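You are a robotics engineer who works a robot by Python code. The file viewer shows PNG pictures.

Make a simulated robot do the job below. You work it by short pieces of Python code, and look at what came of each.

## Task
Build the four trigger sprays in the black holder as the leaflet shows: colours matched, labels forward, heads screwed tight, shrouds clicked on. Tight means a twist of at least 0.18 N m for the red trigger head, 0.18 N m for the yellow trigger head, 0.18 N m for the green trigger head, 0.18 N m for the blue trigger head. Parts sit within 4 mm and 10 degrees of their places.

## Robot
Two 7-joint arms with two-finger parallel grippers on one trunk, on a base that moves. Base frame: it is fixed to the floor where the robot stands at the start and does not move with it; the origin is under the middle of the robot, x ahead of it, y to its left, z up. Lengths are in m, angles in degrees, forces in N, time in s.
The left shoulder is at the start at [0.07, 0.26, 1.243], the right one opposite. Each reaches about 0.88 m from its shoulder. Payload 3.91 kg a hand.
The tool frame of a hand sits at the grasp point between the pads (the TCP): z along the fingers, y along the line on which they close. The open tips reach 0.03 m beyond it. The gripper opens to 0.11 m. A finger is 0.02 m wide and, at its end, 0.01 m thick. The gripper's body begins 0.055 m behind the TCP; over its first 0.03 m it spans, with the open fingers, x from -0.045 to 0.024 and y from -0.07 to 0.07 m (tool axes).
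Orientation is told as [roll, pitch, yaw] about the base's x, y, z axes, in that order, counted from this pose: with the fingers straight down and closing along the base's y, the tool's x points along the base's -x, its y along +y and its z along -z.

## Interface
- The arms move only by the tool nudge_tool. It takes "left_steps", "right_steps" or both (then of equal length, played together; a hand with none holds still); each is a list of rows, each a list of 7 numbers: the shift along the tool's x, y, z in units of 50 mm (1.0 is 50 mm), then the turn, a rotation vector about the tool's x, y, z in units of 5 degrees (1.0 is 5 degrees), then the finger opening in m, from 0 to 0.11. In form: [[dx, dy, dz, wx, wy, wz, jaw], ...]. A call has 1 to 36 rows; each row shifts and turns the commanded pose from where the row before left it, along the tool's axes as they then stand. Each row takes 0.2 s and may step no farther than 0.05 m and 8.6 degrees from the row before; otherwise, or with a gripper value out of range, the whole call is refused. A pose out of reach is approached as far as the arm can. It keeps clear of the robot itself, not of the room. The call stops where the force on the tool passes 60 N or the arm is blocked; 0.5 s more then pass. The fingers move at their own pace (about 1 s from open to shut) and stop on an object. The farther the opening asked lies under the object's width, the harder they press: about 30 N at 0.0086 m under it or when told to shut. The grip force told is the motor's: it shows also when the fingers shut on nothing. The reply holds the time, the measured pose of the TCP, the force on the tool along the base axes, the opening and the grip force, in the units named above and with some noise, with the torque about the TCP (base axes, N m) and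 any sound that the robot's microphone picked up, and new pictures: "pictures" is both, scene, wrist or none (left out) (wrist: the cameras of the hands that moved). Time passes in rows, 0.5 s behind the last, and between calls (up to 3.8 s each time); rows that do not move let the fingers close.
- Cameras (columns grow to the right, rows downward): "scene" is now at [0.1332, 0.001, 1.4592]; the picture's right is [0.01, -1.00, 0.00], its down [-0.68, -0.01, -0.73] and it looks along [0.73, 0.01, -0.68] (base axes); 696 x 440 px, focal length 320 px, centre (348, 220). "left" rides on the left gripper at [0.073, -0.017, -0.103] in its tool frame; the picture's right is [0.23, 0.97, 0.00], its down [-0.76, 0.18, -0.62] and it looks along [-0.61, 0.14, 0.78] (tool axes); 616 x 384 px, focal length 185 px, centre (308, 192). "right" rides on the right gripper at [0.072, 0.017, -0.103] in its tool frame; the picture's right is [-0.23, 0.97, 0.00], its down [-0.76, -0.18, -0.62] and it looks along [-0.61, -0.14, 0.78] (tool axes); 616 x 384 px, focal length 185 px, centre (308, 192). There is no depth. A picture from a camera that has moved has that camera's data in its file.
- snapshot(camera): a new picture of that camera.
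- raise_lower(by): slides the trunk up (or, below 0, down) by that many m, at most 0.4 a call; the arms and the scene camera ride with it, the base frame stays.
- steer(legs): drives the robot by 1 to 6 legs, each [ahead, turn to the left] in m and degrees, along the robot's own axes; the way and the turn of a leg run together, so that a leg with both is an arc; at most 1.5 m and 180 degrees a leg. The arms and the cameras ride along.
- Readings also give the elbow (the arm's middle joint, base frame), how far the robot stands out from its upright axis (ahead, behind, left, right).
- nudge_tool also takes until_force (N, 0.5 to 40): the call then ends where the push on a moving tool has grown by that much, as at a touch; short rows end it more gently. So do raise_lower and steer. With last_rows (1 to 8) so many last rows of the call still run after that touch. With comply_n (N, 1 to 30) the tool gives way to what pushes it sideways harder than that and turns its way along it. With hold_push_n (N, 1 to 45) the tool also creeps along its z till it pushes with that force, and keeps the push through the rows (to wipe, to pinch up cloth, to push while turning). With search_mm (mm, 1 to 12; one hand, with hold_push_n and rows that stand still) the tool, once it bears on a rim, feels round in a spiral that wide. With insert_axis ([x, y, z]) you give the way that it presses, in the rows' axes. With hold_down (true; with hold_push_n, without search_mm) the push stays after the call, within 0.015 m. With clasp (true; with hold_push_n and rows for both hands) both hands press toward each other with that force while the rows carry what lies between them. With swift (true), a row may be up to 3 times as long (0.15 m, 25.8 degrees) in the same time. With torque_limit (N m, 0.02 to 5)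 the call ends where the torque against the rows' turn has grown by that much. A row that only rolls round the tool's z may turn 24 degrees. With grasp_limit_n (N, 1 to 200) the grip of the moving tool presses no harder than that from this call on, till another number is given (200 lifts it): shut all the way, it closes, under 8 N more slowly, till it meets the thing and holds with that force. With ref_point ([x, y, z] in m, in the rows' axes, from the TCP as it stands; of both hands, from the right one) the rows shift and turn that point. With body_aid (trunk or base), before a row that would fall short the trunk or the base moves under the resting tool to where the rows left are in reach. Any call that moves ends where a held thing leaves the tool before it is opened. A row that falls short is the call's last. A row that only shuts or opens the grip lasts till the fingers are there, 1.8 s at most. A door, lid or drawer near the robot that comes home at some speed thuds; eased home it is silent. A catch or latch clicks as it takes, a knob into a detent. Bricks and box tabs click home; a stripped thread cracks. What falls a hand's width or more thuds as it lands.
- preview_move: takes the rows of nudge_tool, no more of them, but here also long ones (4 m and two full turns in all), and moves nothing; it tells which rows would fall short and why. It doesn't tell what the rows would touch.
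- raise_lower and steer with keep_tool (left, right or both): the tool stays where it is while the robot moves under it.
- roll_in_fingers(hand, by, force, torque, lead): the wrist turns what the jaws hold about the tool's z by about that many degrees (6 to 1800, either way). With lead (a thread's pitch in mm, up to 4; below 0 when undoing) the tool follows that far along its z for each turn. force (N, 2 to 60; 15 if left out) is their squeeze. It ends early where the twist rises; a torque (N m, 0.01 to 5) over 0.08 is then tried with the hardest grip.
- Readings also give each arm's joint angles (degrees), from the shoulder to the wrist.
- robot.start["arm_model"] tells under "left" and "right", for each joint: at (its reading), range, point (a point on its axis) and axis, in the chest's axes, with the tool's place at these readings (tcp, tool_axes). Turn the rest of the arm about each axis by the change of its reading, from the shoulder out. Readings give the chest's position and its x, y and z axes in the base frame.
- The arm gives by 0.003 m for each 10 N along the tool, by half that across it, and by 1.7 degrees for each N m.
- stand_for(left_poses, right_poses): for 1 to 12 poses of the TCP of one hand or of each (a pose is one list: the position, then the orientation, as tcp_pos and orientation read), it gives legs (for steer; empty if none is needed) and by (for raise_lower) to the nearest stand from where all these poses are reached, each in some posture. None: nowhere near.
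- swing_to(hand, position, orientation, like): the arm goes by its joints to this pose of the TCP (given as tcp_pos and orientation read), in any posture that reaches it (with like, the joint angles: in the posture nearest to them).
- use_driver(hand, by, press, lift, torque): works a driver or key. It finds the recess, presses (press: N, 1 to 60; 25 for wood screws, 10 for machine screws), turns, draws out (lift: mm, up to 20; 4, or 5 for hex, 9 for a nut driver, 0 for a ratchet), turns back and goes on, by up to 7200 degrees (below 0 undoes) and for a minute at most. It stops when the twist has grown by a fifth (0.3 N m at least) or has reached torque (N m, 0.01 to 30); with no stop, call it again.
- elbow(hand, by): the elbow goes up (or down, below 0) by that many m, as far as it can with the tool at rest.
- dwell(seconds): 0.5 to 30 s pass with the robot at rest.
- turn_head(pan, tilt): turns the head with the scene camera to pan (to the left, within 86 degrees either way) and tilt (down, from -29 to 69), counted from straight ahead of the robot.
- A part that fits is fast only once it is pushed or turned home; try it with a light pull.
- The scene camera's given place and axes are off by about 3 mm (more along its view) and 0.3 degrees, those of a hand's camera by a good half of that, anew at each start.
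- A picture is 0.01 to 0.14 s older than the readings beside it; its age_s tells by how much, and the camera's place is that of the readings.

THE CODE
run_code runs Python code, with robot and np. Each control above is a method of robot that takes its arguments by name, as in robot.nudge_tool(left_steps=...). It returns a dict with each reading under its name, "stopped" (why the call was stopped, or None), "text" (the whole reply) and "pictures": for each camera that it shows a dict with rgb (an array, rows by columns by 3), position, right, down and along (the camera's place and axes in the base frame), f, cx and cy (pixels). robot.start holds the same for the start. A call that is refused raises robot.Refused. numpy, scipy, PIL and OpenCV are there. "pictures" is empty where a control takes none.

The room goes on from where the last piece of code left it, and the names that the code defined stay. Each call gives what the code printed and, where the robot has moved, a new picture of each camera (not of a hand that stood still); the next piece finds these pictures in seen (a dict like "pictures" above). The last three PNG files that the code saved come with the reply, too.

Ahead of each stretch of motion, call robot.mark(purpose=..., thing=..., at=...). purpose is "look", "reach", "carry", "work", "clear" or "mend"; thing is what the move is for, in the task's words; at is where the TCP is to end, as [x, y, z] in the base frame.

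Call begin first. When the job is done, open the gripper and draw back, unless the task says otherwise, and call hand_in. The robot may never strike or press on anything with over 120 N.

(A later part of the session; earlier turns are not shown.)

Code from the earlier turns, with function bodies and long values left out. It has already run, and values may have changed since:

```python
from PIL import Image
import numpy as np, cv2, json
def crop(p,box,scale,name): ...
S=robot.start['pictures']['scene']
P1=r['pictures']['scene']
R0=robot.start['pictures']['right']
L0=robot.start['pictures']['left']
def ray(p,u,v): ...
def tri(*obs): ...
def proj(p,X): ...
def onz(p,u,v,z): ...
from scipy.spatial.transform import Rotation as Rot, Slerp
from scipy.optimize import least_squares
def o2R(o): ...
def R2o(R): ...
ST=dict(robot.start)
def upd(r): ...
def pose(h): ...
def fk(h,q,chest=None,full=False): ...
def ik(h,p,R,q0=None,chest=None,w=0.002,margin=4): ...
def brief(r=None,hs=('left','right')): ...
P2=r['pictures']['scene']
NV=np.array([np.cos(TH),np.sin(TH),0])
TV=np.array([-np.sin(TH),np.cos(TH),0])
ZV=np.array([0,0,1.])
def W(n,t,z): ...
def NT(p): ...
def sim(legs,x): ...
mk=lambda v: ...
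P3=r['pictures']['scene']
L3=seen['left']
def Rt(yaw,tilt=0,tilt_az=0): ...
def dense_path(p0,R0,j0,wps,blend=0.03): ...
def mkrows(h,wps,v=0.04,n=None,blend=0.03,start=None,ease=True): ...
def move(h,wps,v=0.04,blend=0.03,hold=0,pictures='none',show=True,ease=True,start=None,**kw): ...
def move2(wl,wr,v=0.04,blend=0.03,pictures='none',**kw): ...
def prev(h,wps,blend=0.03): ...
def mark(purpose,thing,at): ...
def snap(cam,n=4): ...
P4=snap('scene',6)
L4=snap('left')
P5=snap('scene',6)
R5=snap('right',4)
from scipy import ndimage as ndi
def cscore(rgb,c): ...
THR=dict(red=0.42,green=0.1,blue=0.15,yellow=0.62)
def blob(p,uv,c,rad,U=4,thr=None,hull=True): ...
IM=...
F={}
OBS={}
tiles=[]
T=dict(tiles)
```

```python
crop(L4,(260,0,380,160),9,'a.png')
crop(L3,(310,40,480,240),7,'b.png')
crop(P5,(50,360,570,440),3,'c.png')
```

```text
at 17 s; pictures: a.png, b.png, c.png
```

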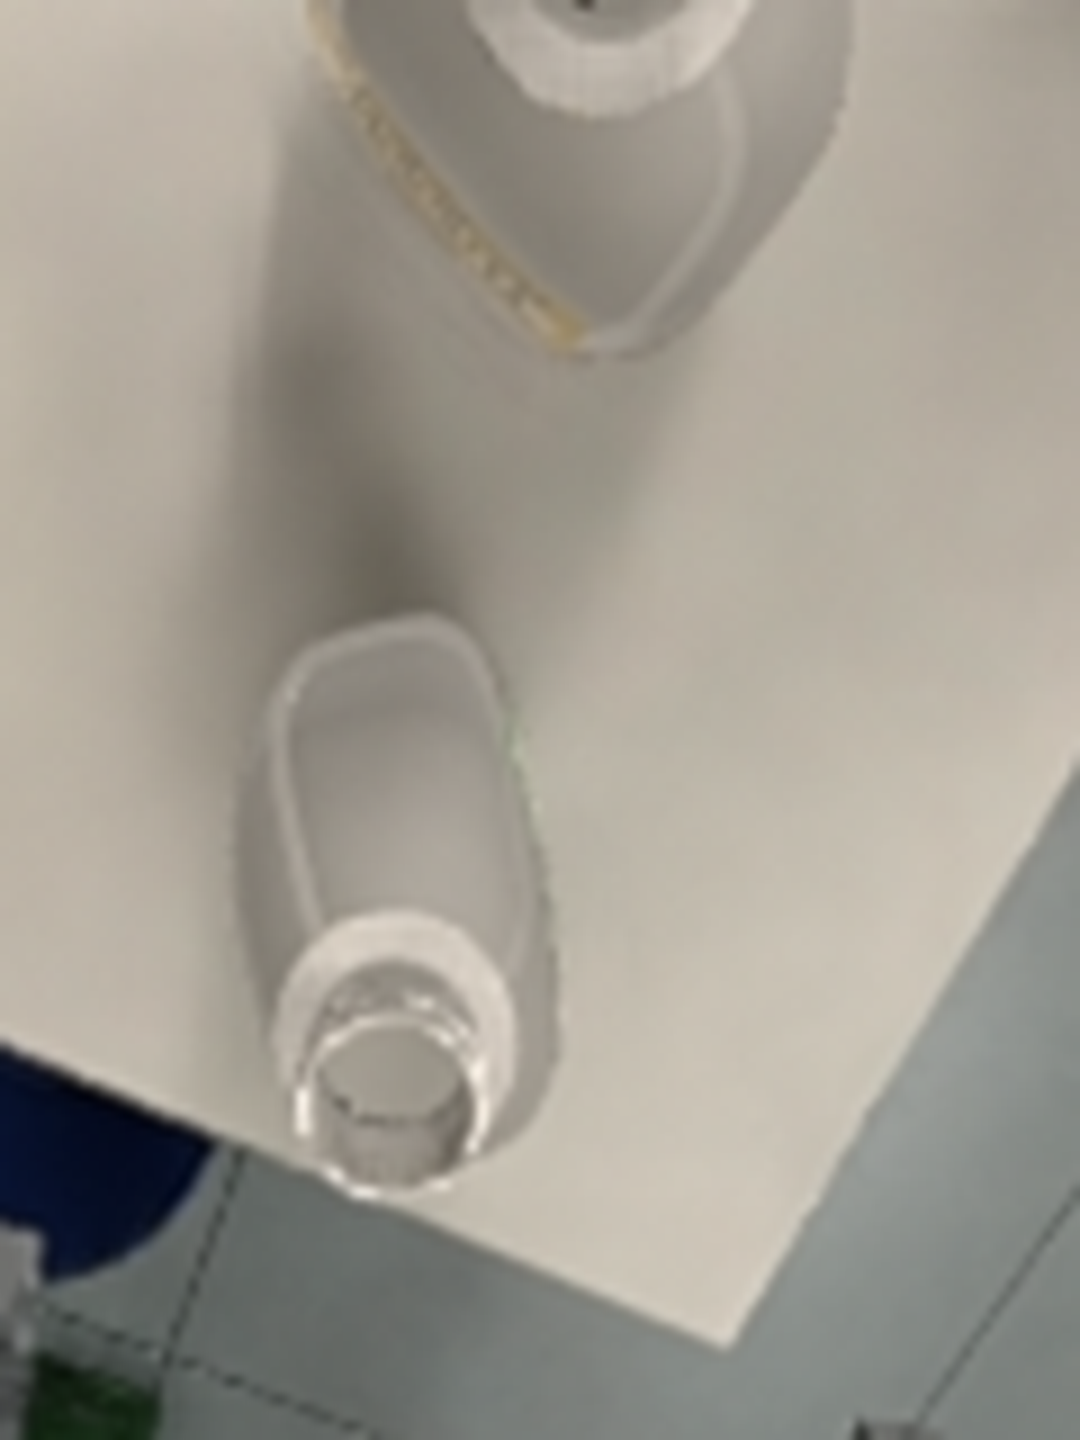

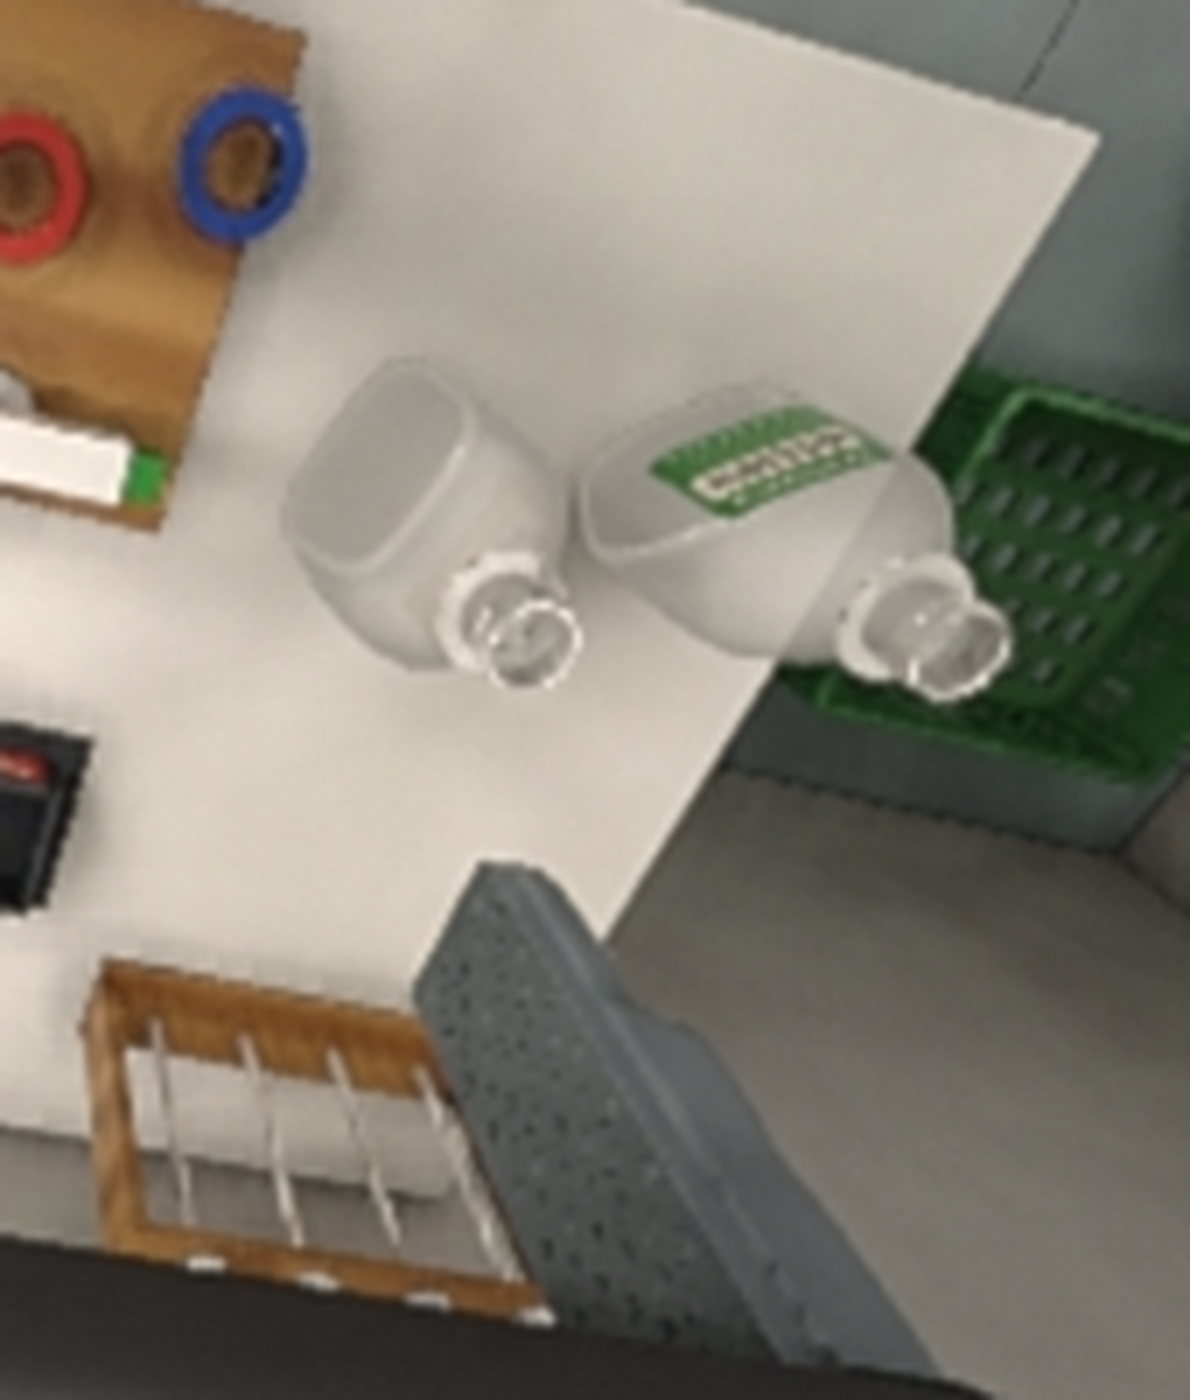

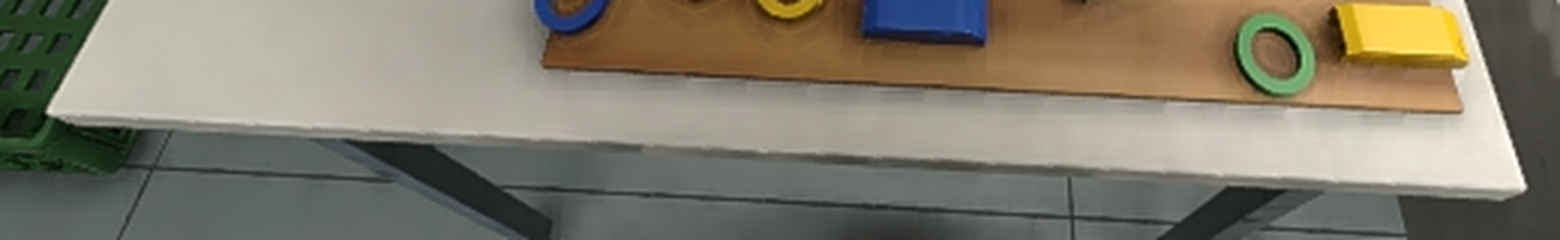

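```python
for k in [('L3','ring_yellow'),('L0','shr_yellow'),('R0','shr_yellow'),('P5','lab_red'),('R5','lab_red'),('L0','lab_red'),('L0','lab_yellow'),('R0','lab_green'),('L3','lab_green'),('R0','shr_red')]: OBS.pop(k,None)
man={'P5':dict(top_red=(371.8,158.6),top_blue=(415.2,157.4),tBR=(483.6,198.2),top_green=(88.5,275.75),top_yellow=(171.75,264.25),fl0=(160.25,155.75),fl1=(182.5,156.25),fl2=(205,156.75),fl3=(227.5,157.5),tFL=(65.7,397.2),tFR=(558.8,422.5),bFL=(230.8,382),bFR=(537.5,397)),
'R5':dict(top_yellow=(585,47.5),fl0=(577,171.25),fl1=(553.5,175.25),fl2=(530.25,179.25),fl3=(507.25,183.25),tBR=(286.5,203.75),bFR=(234.5,60.25)),
'P4':dict(fl0=(284.5,347.9),fl1=(302.5,353.25),fl2=(321.5,359.1),fl3=(341.5,365.4)),
'S':dict(fl0=(180,156),fl1=(200.25,153.5),fl2=(220.25,150.75),fl3=(240.25,148),top_green=(175.5,238.25),top_yellow=(240.75,217.5),top_red=(353.25,130.75),top_blue=(383.5,125.5),tFL=(159.5,362.5),tFR=(526.75,268),tBR=(430,156.5),bFL=(300.3,309.5),bFR=(509.7,258)),
'R0':dict(top_green=(554.5,128.5),top_yellow=(484.5,163.75),tFL=(526.25,33.5),tFR=(249.25,179),bFL=(406.3,111.3)),
'L0':dict(tFL=(388.4,109.6),tFR=(104.9,127.3),top_yellow=(321.1,198.2),bFL=(290.8,129.2)),
'P3':dict(top_green=(64.5,148.2),top_yellow=(149.1,132.3),tBR=(483.2,52.3),fl0=(103.6,7.3),fl1=(130.9,6.8),fl2=(158.2,6.4),fl3=(185.5,5.9),bFL=(233.3,245.3),bFR=(512,243)),
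'P2':dict(top_green=(151,62),top_yellow=(220.3,35.5),tFL=(168,193.5),tFR=(535.3,99),bFL=(297.7,143.5),bFR=(519.5,89)),
'P1':dict(top_red=(466.5,336.5),top_blue=(501.5,336.2),tBR=(561.3,380.5)),
'L4':dict(top_green=(260+393/9,1107/9),tFL=(260+730/9,1352/9)),
'L3':dict(top_green=(310+959/7,40+650/7),top_yellow=(310+535/7,40+643/7),tFL=(310+1102/7,40+134/7),bFL=(310+308/7,40+35/7))}
for k,d in man.items():
    for f,uv in d.items(): OBS[(k,f)]=np.array(uv,float)
CAL={c:np.zeros(6) for c in('scene','left','right')}
def camR(p):
    R=np.stack([p['right'],p['down'],p['along']],1);u,_,vt=np.linalg.svd(R);return u@vt
def corr(p,c,cal=None,e=None):
    x=(cal or CAL)[c].copy()
    if e is not None: x=x+e
    R=camR(p);q=dict(p);q['position']=p['position']+R@x[:3];R=R@Rot.from_rotvec(x[3:]).as_matrix()
    q['right'],q['down'],q['along']=R.T;return q
PT={}
def BA(verbose=True):
    fs=sorted({f for _,f in OBS});ks=sorted({k for k,_ in OBS});cams=['scene','left','right']
    for f in fs:
        if f not in PT: PT[f]=tri(*[(corr(IM[k][0],IM[k][1]),*uv) for (k,ff),uv in OBS.items() if ff==f])[0]
    x0=np.r_[np.concatenate([CAL[c] for c in cams]),np.zeros(6*len(ks)),np.concatenate([PT[f] for f in fs])]
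    byk={k:[(fs.index(f),uv,f) for (kk,f),uv in OBS.items() if kk==k] for k in ks}
    sg=dict(scene=[.003,.003,.005]+[np.radians(.3)]*3,left=[.0017,.0017,.003]+[np.radians(.2)]*3,right=[.0017,.0017,.003]+[np.radians(.2)]*3)
    def res(x,detail=False):
        cal={c:x[6*i:6*i+6] for i,c in enumerate(cams)};E=x[18:18+6*len(ks)].reshape(-1,6);X=x[18+6*len(ks):].reshape(-1,3);out=[];det={}
        for i,k in enumerate(ks):
            q=corr(IM[k][0],IM[k][1],cal,E[i]);d=proj(q,X[[a for a,_,_ in byk[k]]])-np.array([b for _,b,_ in byk[k]])
            s=np.array([0.7 if f.startswith('shr') else 0.35 for _,_,f in byk[k]])[:,None]
            r=d/s;out.append((np.sign(r)*np.sqrt(2*2.25*(np.sqrt(1+r*r/2.25)-1))).ravel());det[k]=(np.sqrt((d**2).mean()),{f:np.round(dd,1) for (_,_,f),dd in zip(byk[k],d) if np.abs(dd).max()>0.9},E[i])
            out.append(E[i]/(np.array([.0005]*3+[np.radians(.07)]*3)*(1 if IM[k][2] else 2)))
        for c in cams: out.append(cal[c]/sg[c])
        return (cal,X,det) if detail else np.concatenate(out)
    s=least_squares(res,x0,x_scale=0.001,max_nfev=25)
    cal,X,det=res(s.x,True)
    for c in cams: CAL[c]=cal[c].copy()
    for f,x in zip(fs,X): PT[f]=x
    cov=np.linalg.inv(s.jac.T@s.jac);sd=np.sqrt(np.diag(cov))
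    for i,c in enumerate(cams): print(c,np.round(cal[c][:3]*1000,1),np.round(np.degrees(cal[c][3:]),2),'sd',np.round(sd[6*i:6*i+3]*1000,1),np.round(np.degrees(sd[6*i+3:6*i+6]),2))
    if verbose:
        for k,(a,b,e) in det.items(): print(k,round(a,2),np.round(e[:3]*1000,1),np.round(np.degrees(e[3:]),2),b)
        for i,f in enumerate(fs): print(f,NT(PT[f]),np.round(sd[18+6*len(ks)+3*i:][:3]*1000,1))
BA()
```

```text
scene [1.9 0.8 0.7] [-0.38 -0.05  0.  ] sd [1.2 1.1 1.1] [0.11 0.1  0.08]
left [-0.1  2.2  3.5] [-0.02 -0.04 -0.07] sd [0.9 1.  1.2] [0.12 0.12 0.11]
right [-0.5  1.5  0.8] [-0.22  0.07  0.01] sd [1.2 1.2 1.3] [0.12 0.13 0.1 ]
L0 0.5 [-0.   0.1  0. ] [ 0.04 -0.02  0.05] {'ring_yellow': array([ 0.6, -1.3]), 'top_yellow': array([-0. ,  1.2])}
L3 0.17 [-0.  -0.1 -0.1] [ 0.01  0.01 -0.02] {}
L4 0.16 [-0.   0.3  0.1] [-0.02 -0.01 -0.  ] {}
P1 0.1 [-0.  -0.1 -0.2] [ 0.01  0.03 -0.  ] {}
P2 0.17 [-0.4 -0.4  0.2] [0.07 0.   0.02] {}
P3 0.21 [ 0.2  0.1 -0.1] [ 0.03 -0.02  0.04] {}
P4 0.11 [-0.   0.2 -0.1] [-0.05 -0.01 -0.01] {}
P5 0.2 [ 0.1 -0.1  0.1] [-0.03  0.02 -0.01] {}
R0 0.51 [0.2 0.3 0.3] [ 0.04  0.   -0.  ] {'ring_yellow': array([-0.1, -1. ]), 'top_green': array([-1. ,  0.4]), 'tFR': array([0.1, 1.5])}
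R5 0.16 [-0.1  0.1 -0. ] [-0.04  0.01  0.  ] {}
S 0.22 [-0.3 -0.1  0.3] [ 0.03  0.02 -0.1 ] {}
bFL [ 0.5063 -0.0437  0.855 ] [0.8 0.9 2.2]
bFR [ 0.5041 -0.5632  0.8528] [1.4 1.9 2.7]
fl0 [0.8921 0.1671 1.0355] [1.6 1.8 2.2]
fl1 [0.8916 0.1193 1.0359] [1.6 1.6 2.2]
fl2 [0.8915 0.0714 1.0359] [1.6 1.6 2.2]
fl3 [0.8913 0.0232 1.0359] [1.6 1.5 2.2]
lab_blue [ 0.7645 -0.507   0.8709] [2.2 1.7 3. ]
lab_green [ 0.7651 -0.3718  0.8712] [2.  1.3 2.8]
lab_red [ 0.7678 -0.1017  0.8697] [2.2 1.2 3. ]
lab_yellow [ 0.7646 -0.2364  0.8725] [2.  1.1 2.8]
ring_blue [ 0.5434 -0.0532  0.8634] [0.9 0.9 2.2]
ring_green [ 0.5262 -0.4613  0.8646] [1.2 1.5 2.4]
ring_red [ 0.5648 -0.1247  0.8634] [0.9 0.9 2.2]
ring_yellow [ 0.5549 -0.1814  0.8643] [1.  1.  2.2]
shr_blue [ 0.5398 -0.2622  0.8717] [1.1 1.2 2.6]
shr_green [ 0.5755 -0.3827  0.8728] [1.4 1.4 2.8]
shr_red [ 0.5896 -0.2531  0.8715] [1.3 1.2 2.8]
shr_yellow [ 0.5378 -0.5306  0.8687] [2.5 2.3 4.1]
tBR [ 0.9807 -0.5881  0.8524] [5.4 2.2 4.9]
tFL [0.4733 0.2316 0.8469] [0.8 1.  2.3]
tFR [ 0.4694 -0.5871  0.8482] [1.6 2.1 2.9]
top_blue [ 0.9112 -0.3719  1.0328] [4.4 1.4 3.4]
top_green [0.601  0.1504 1.0338] [0.7 0.8 1.7]
top_red [ 0.9029 -0.2798  1.0337] [3.7 1.3 3. ]
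top_yellow [0.6247 0.0328 1.0353] [0.8 0.8 1.7]
at 17 s; pictures: none, as the robot has not moved
```

```python
from PIL import ImageDraw
def C(k): return corr(IM[k][0],IM[k][1])
def WW(A): A=np.asarray(A,float);return A[...,0:1]*NV+A[...,1:2]*TV+A[...,2:3]*ZV
def rect(p,n0,n1,t0,t1,z,res=0.00025,gamma=1.0,grid=0.01,gain=1.0,lines=()):
    ns=np.arange(n1,n0,-res)-res/2;ts=np.arange(t1,t0,-res)-res/2
    X=WW(np.stack([*np.meshgrid(ns,ts,indexing='ij'),np.full((len(ns),len(ts)),z)],-1))
    uv=(proj(p,X)-0.5).astype(np.float32)
    im=cv2.remap(p.get('f32',p['rgb']).astype(np.float32),uv[...,0],uv[...,1],cv2.INTER_CUBIC)
    im=Image.fromarray((255*np.clip(gain*np.clip(im/255,0,1)**gamma,0,1)).astype(np.uint8));d=ImageDraw.Draw(im)
    if grid:
        for n in np.arange(np.ceil(n0/grid)*grid,n1,grid):
            y=(n1-n)/res;d.line([(0,y),(8,y)],fill=(255,0,255));d.text((10,y-5),'%.3f'%n,fill=(255,0,255))
        for i,t in enumerate(np.arange(np.ceil(t0/grid)*grid,t1,grid)):
            x=(t1-t)/res;d.line([(x,0),(x,8)],fill=(255,0,255))
            if i%2==0: d.text((x-15,10),'%.3f'%t,fill=(255,0,255))
    for L in lines:
        d.line([((t1-a[1])/res,(n1-a[0])/res) for a in L],fill=(0,255,255))
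    return im
def stack(ims,name,horiz=False):
    w=sum(i.width for i in ims) if horiz else max(i.width for i in ims);h=max(i.height for i in ims) if horiz else sum(i.height for i in ims)
    o=Image.new('RGB',(w,h));k=0
    for i in ims:
        o.paste(i,(k,0) if horiz else (0,k));k+=i.width if horiz else i.height
    if name: o.save(name)
    return o
stack([rect(C(k),0.74,0.85,-0.58,-0.03,0.885,res=0.00035,gamma=0.55) for k in('P5','P3','R5','L3','P2')],'a.png')
stack([stack([rect(C(k),0.54,0.68,-0.03,0.21,0.851,res=0.0003,gamma=2.0,gain=1.4) for k in ks],None,True) for ks in(('P5','L3'),('L4','R0'))],'b.png')
stack([rect(C(k),0.84,0.97,-0.43,-0.22,0.851,res=0.0004,gamma=2.0,gain=1.2) for k in('P5','P3','R5')],'c.png',True)
```

```text
at 17 s; pictures: a.png, b.png, c.png
```

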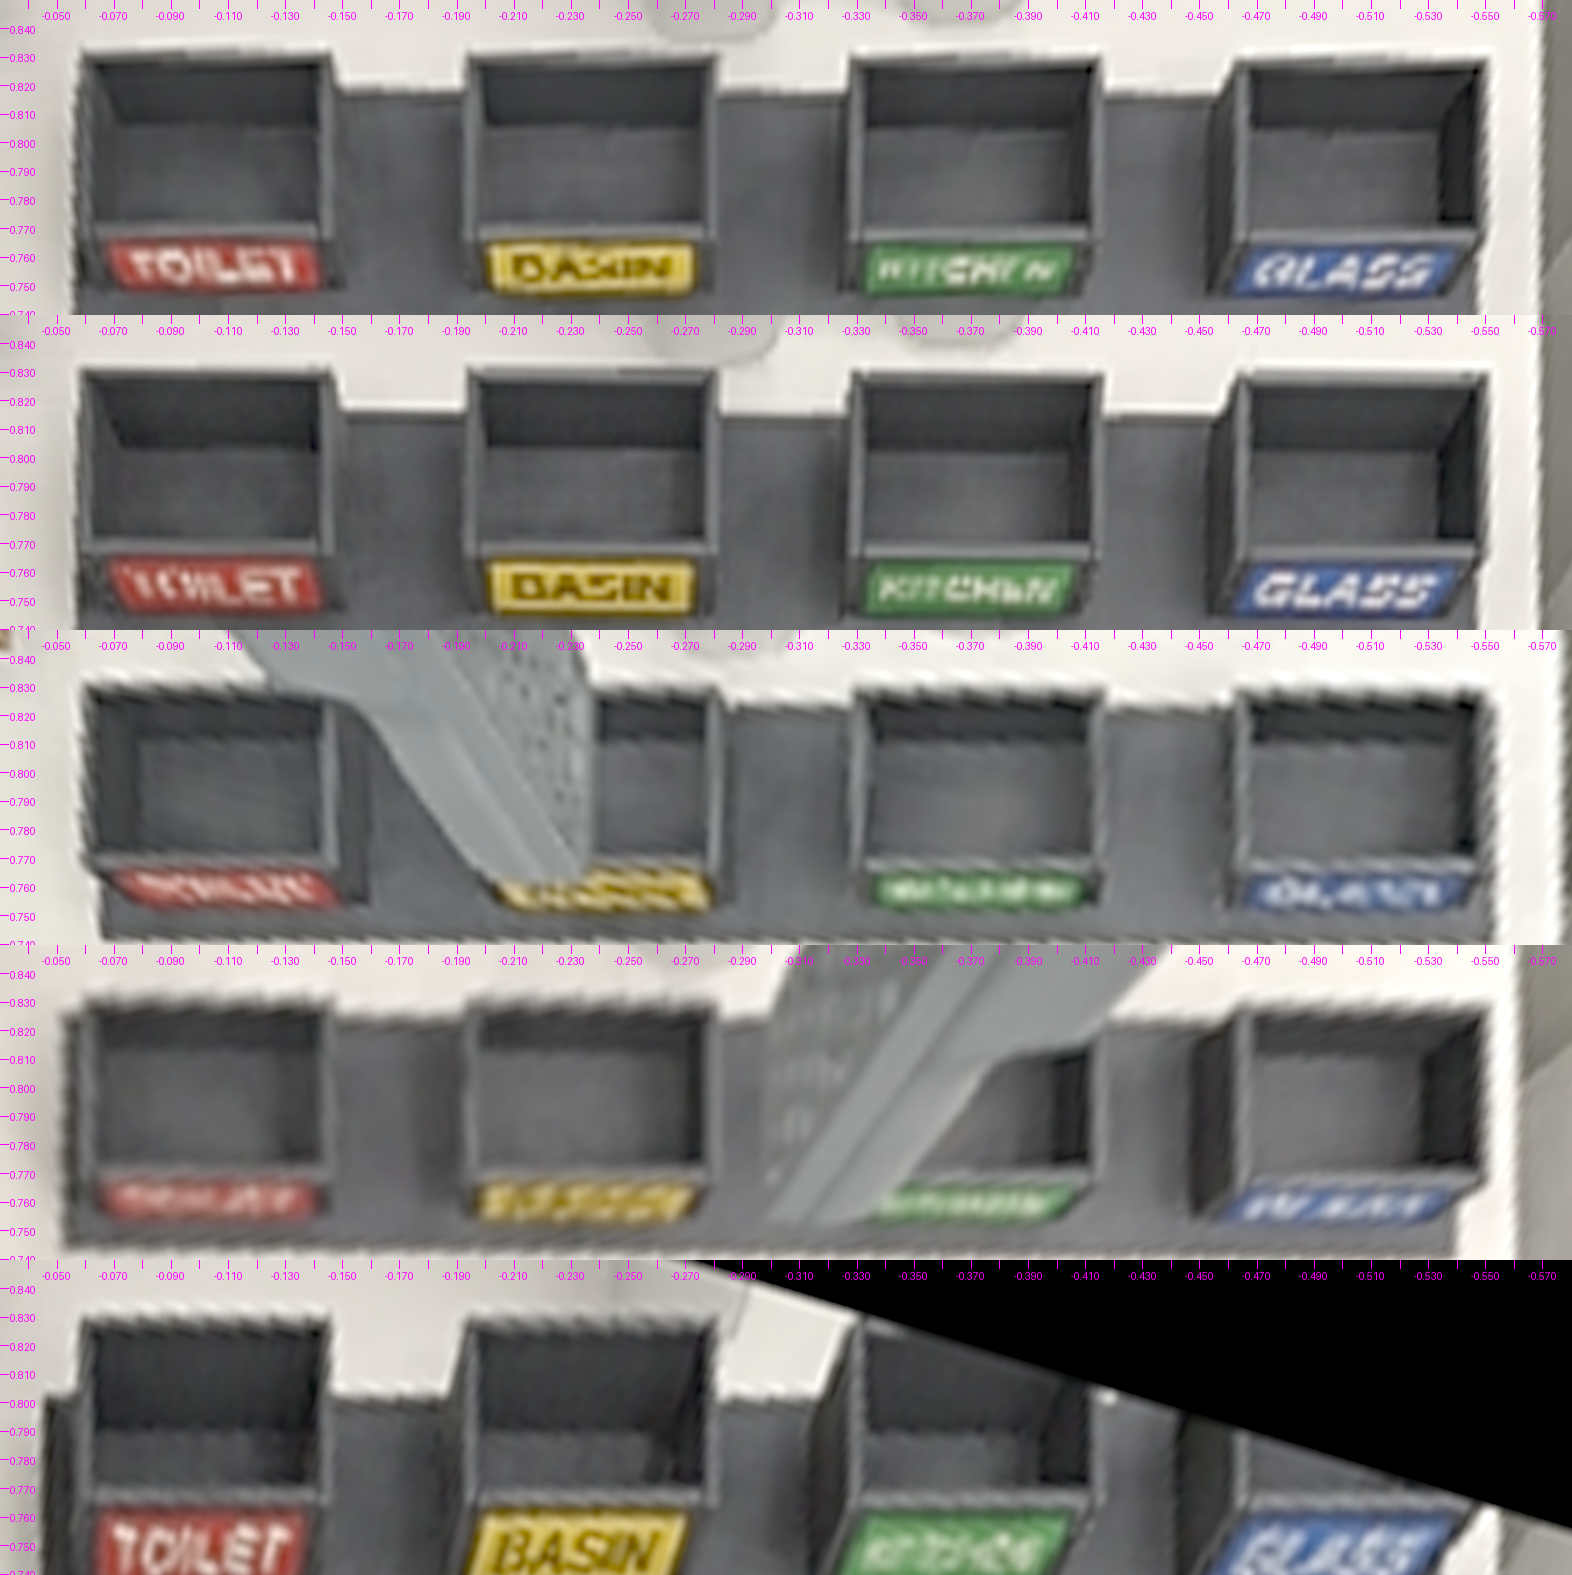

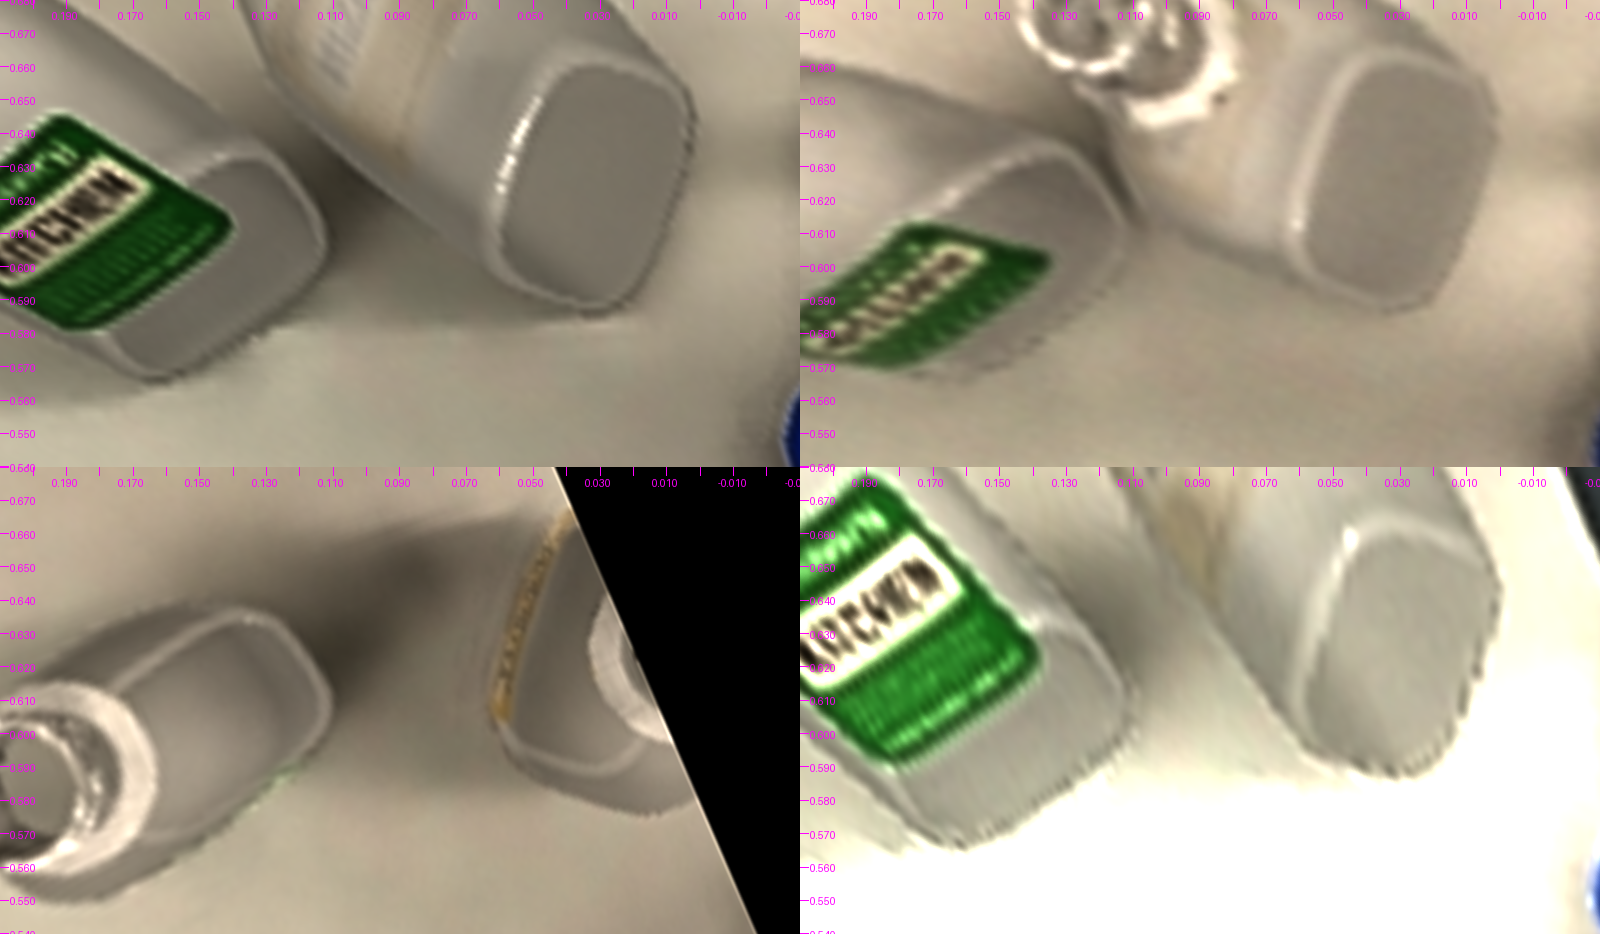

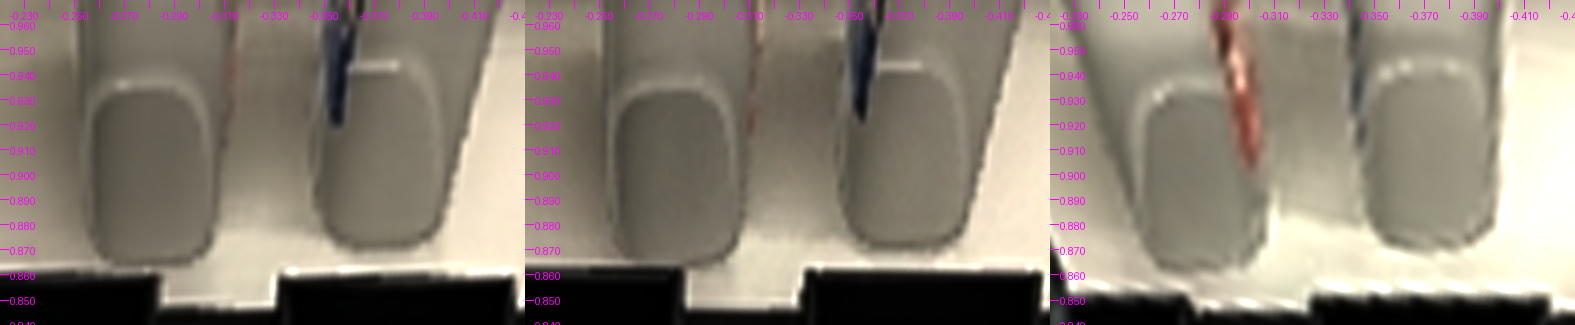

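```python
import itertools
def boxpts(lo,hi,k=4):
    g=[np.linspace(a,b,k) for a,b in zip(lo,hi)]
    return np.array([p for p in itertools.product(*g) if any(p[i] in (lo[i],hi[i]) for i in range(3))])
def cylpts(a,b,r,k=14,m=None):
    a=np.array(a,float);b=np.array(b,float);d=b-a;L=np.linalg.norm(d);d/=L
    u=np.cross(d,[0.3,0.5,0.81]);u/=np.linalg.norm(u);v=np.cross(d,u);m=m or max(2,int(L/0.02)+1)
    return np.array([a+d*s+r*(np.cos(w)*u+np.sin(w)*v) for s in np.linspace(0,L,m) for w in np.arange(k)*2*np.pi/k])
def handparts(h,jaw):
    s=-1 if h=='left' else 1;P={}
    P['f1']=boxpts([-.01,jaw/2,-.055],[.01,jaw/2+.012,.03]);P['f2']=boxpts([-.01,-jaw/2-.012,-.055],[.01,-jaw/2,.03])
    P['body']=boxpts([-.045,-.07,-.085],[.024,.07,-.055],6)
    P['motor']=boxpts([-.045,-.066,-.112],[.024,.066,-.085],5)
    P['j7']=cylpts([0,0,-.112],[0,0,-.16],.04)
    al=np.array([-.61,-.14*s,.78]);rt=np.array([-.23*s,.97,0]);dn=np.cross(al,rt)
    P['cam']=np.array([.073,.017*s,-.103])+boxpts([-.016,-.016,-.033],[.016,.016,0],3)@np.array([rt,dn,al])
    P['cable']=np.array([[.075,.017*s,-.135],[.06,.014*s,-.147],[.045,.01*s,-.15]])
    return P
def armparts(h,q,jaw,chest=None,tool=None):
    p,R,pts,ax=fk(h,q,chest,True)
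    if tool is not None: pts=pts+(tool[0]-p);p,R=tool
    P={k:p+v@R.T for k,v in handparts(h,jaw).items()}
    P['j6']=cylpts(pts[5]-ax[5]*.045,pts[5]+ax[5]*.045,.042)
    fa=pts[4]-pts[3];fa/=np.linalg.norm(fa)
    P['j5']=cylpts(pts[4]-ax[4]*.045*(1 if h=='left' else -1),pts[4]+ax[4]*.045*(1 if h=='left' else -1),.048)
    P['fore']=cylpts(pts[3],pts[4],.045)
    P['elbow']=cylpts(pts[3]-ax[3]*.06,pts[3]+ax[3]*.06,.06)
    P['upper']=cylpts(pts[2],pts[3],.055)
    return P
def overlay(p,polys,box=None,scale=2,name=None,gamma=1.0,hull=False,col=(0,255,255)):
    H,Wd=p['rgb'].shape[:2];box=[int(round(b)) for b in (box or (0,0,Wd,H))]
    a=(255*(np.clip(p.get('f32',p['rgb']),0,255)/255.)**gamma).astype(np.uint8)
    im=Image.fromarray(a).crop(box);im=im.resize((int(im.width*scale),int(im.height*scale)),Image.BICUBIC);d=ImageDraw.Draw(im)
    for X in polys:
        X=np.atleast_2d(X)
        if ((X-p['position'])@p['along']).min()<0.02: continue
        uv=(proj(p,X)-box[:2])*scale
        if hull and len(uv)>3: uv=cv2.convexHull(uv.astype(np.float32))[:,0];uv=np.r_[uv,uv[:1]]
        if len(uv)==1: x,y=uv[0];d.line([(x-5,y),(x+5,y)],fill=col);d.line([(x,y-5),(x,y+5)],fill=col)
        else: d.line([tuple(x) for x in uv],fill=col)
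    if name: im.save(name)
    return im
s0=robot.start;ch0=(np.array(s0['chest position']),np.array(s0['chest axes']).T)
overlay(C('P1'),armparts('left',s0['left_joint angles'],0.11,ch0,(np.array(s0['left_tcp_pos']),o2R(s0['left_orientation']))).values(),(0,0,470,440),3,'a.png',0.7,True)
overlay(C('P4'),armparts('left',ST['left_joint angles'],0.07,None,pose('left')).values(),(0,150,280,440),4.5,'b.png',0.7,True)
overlay(C('P5'),armparts('right',ST['right_joint angles'],0.11,None,pose('right')).values(),(430,0,696,200),5,'c.png',0.7,True)
```

```text
at 17 s; pictures: a.png, b.png, c.png
```

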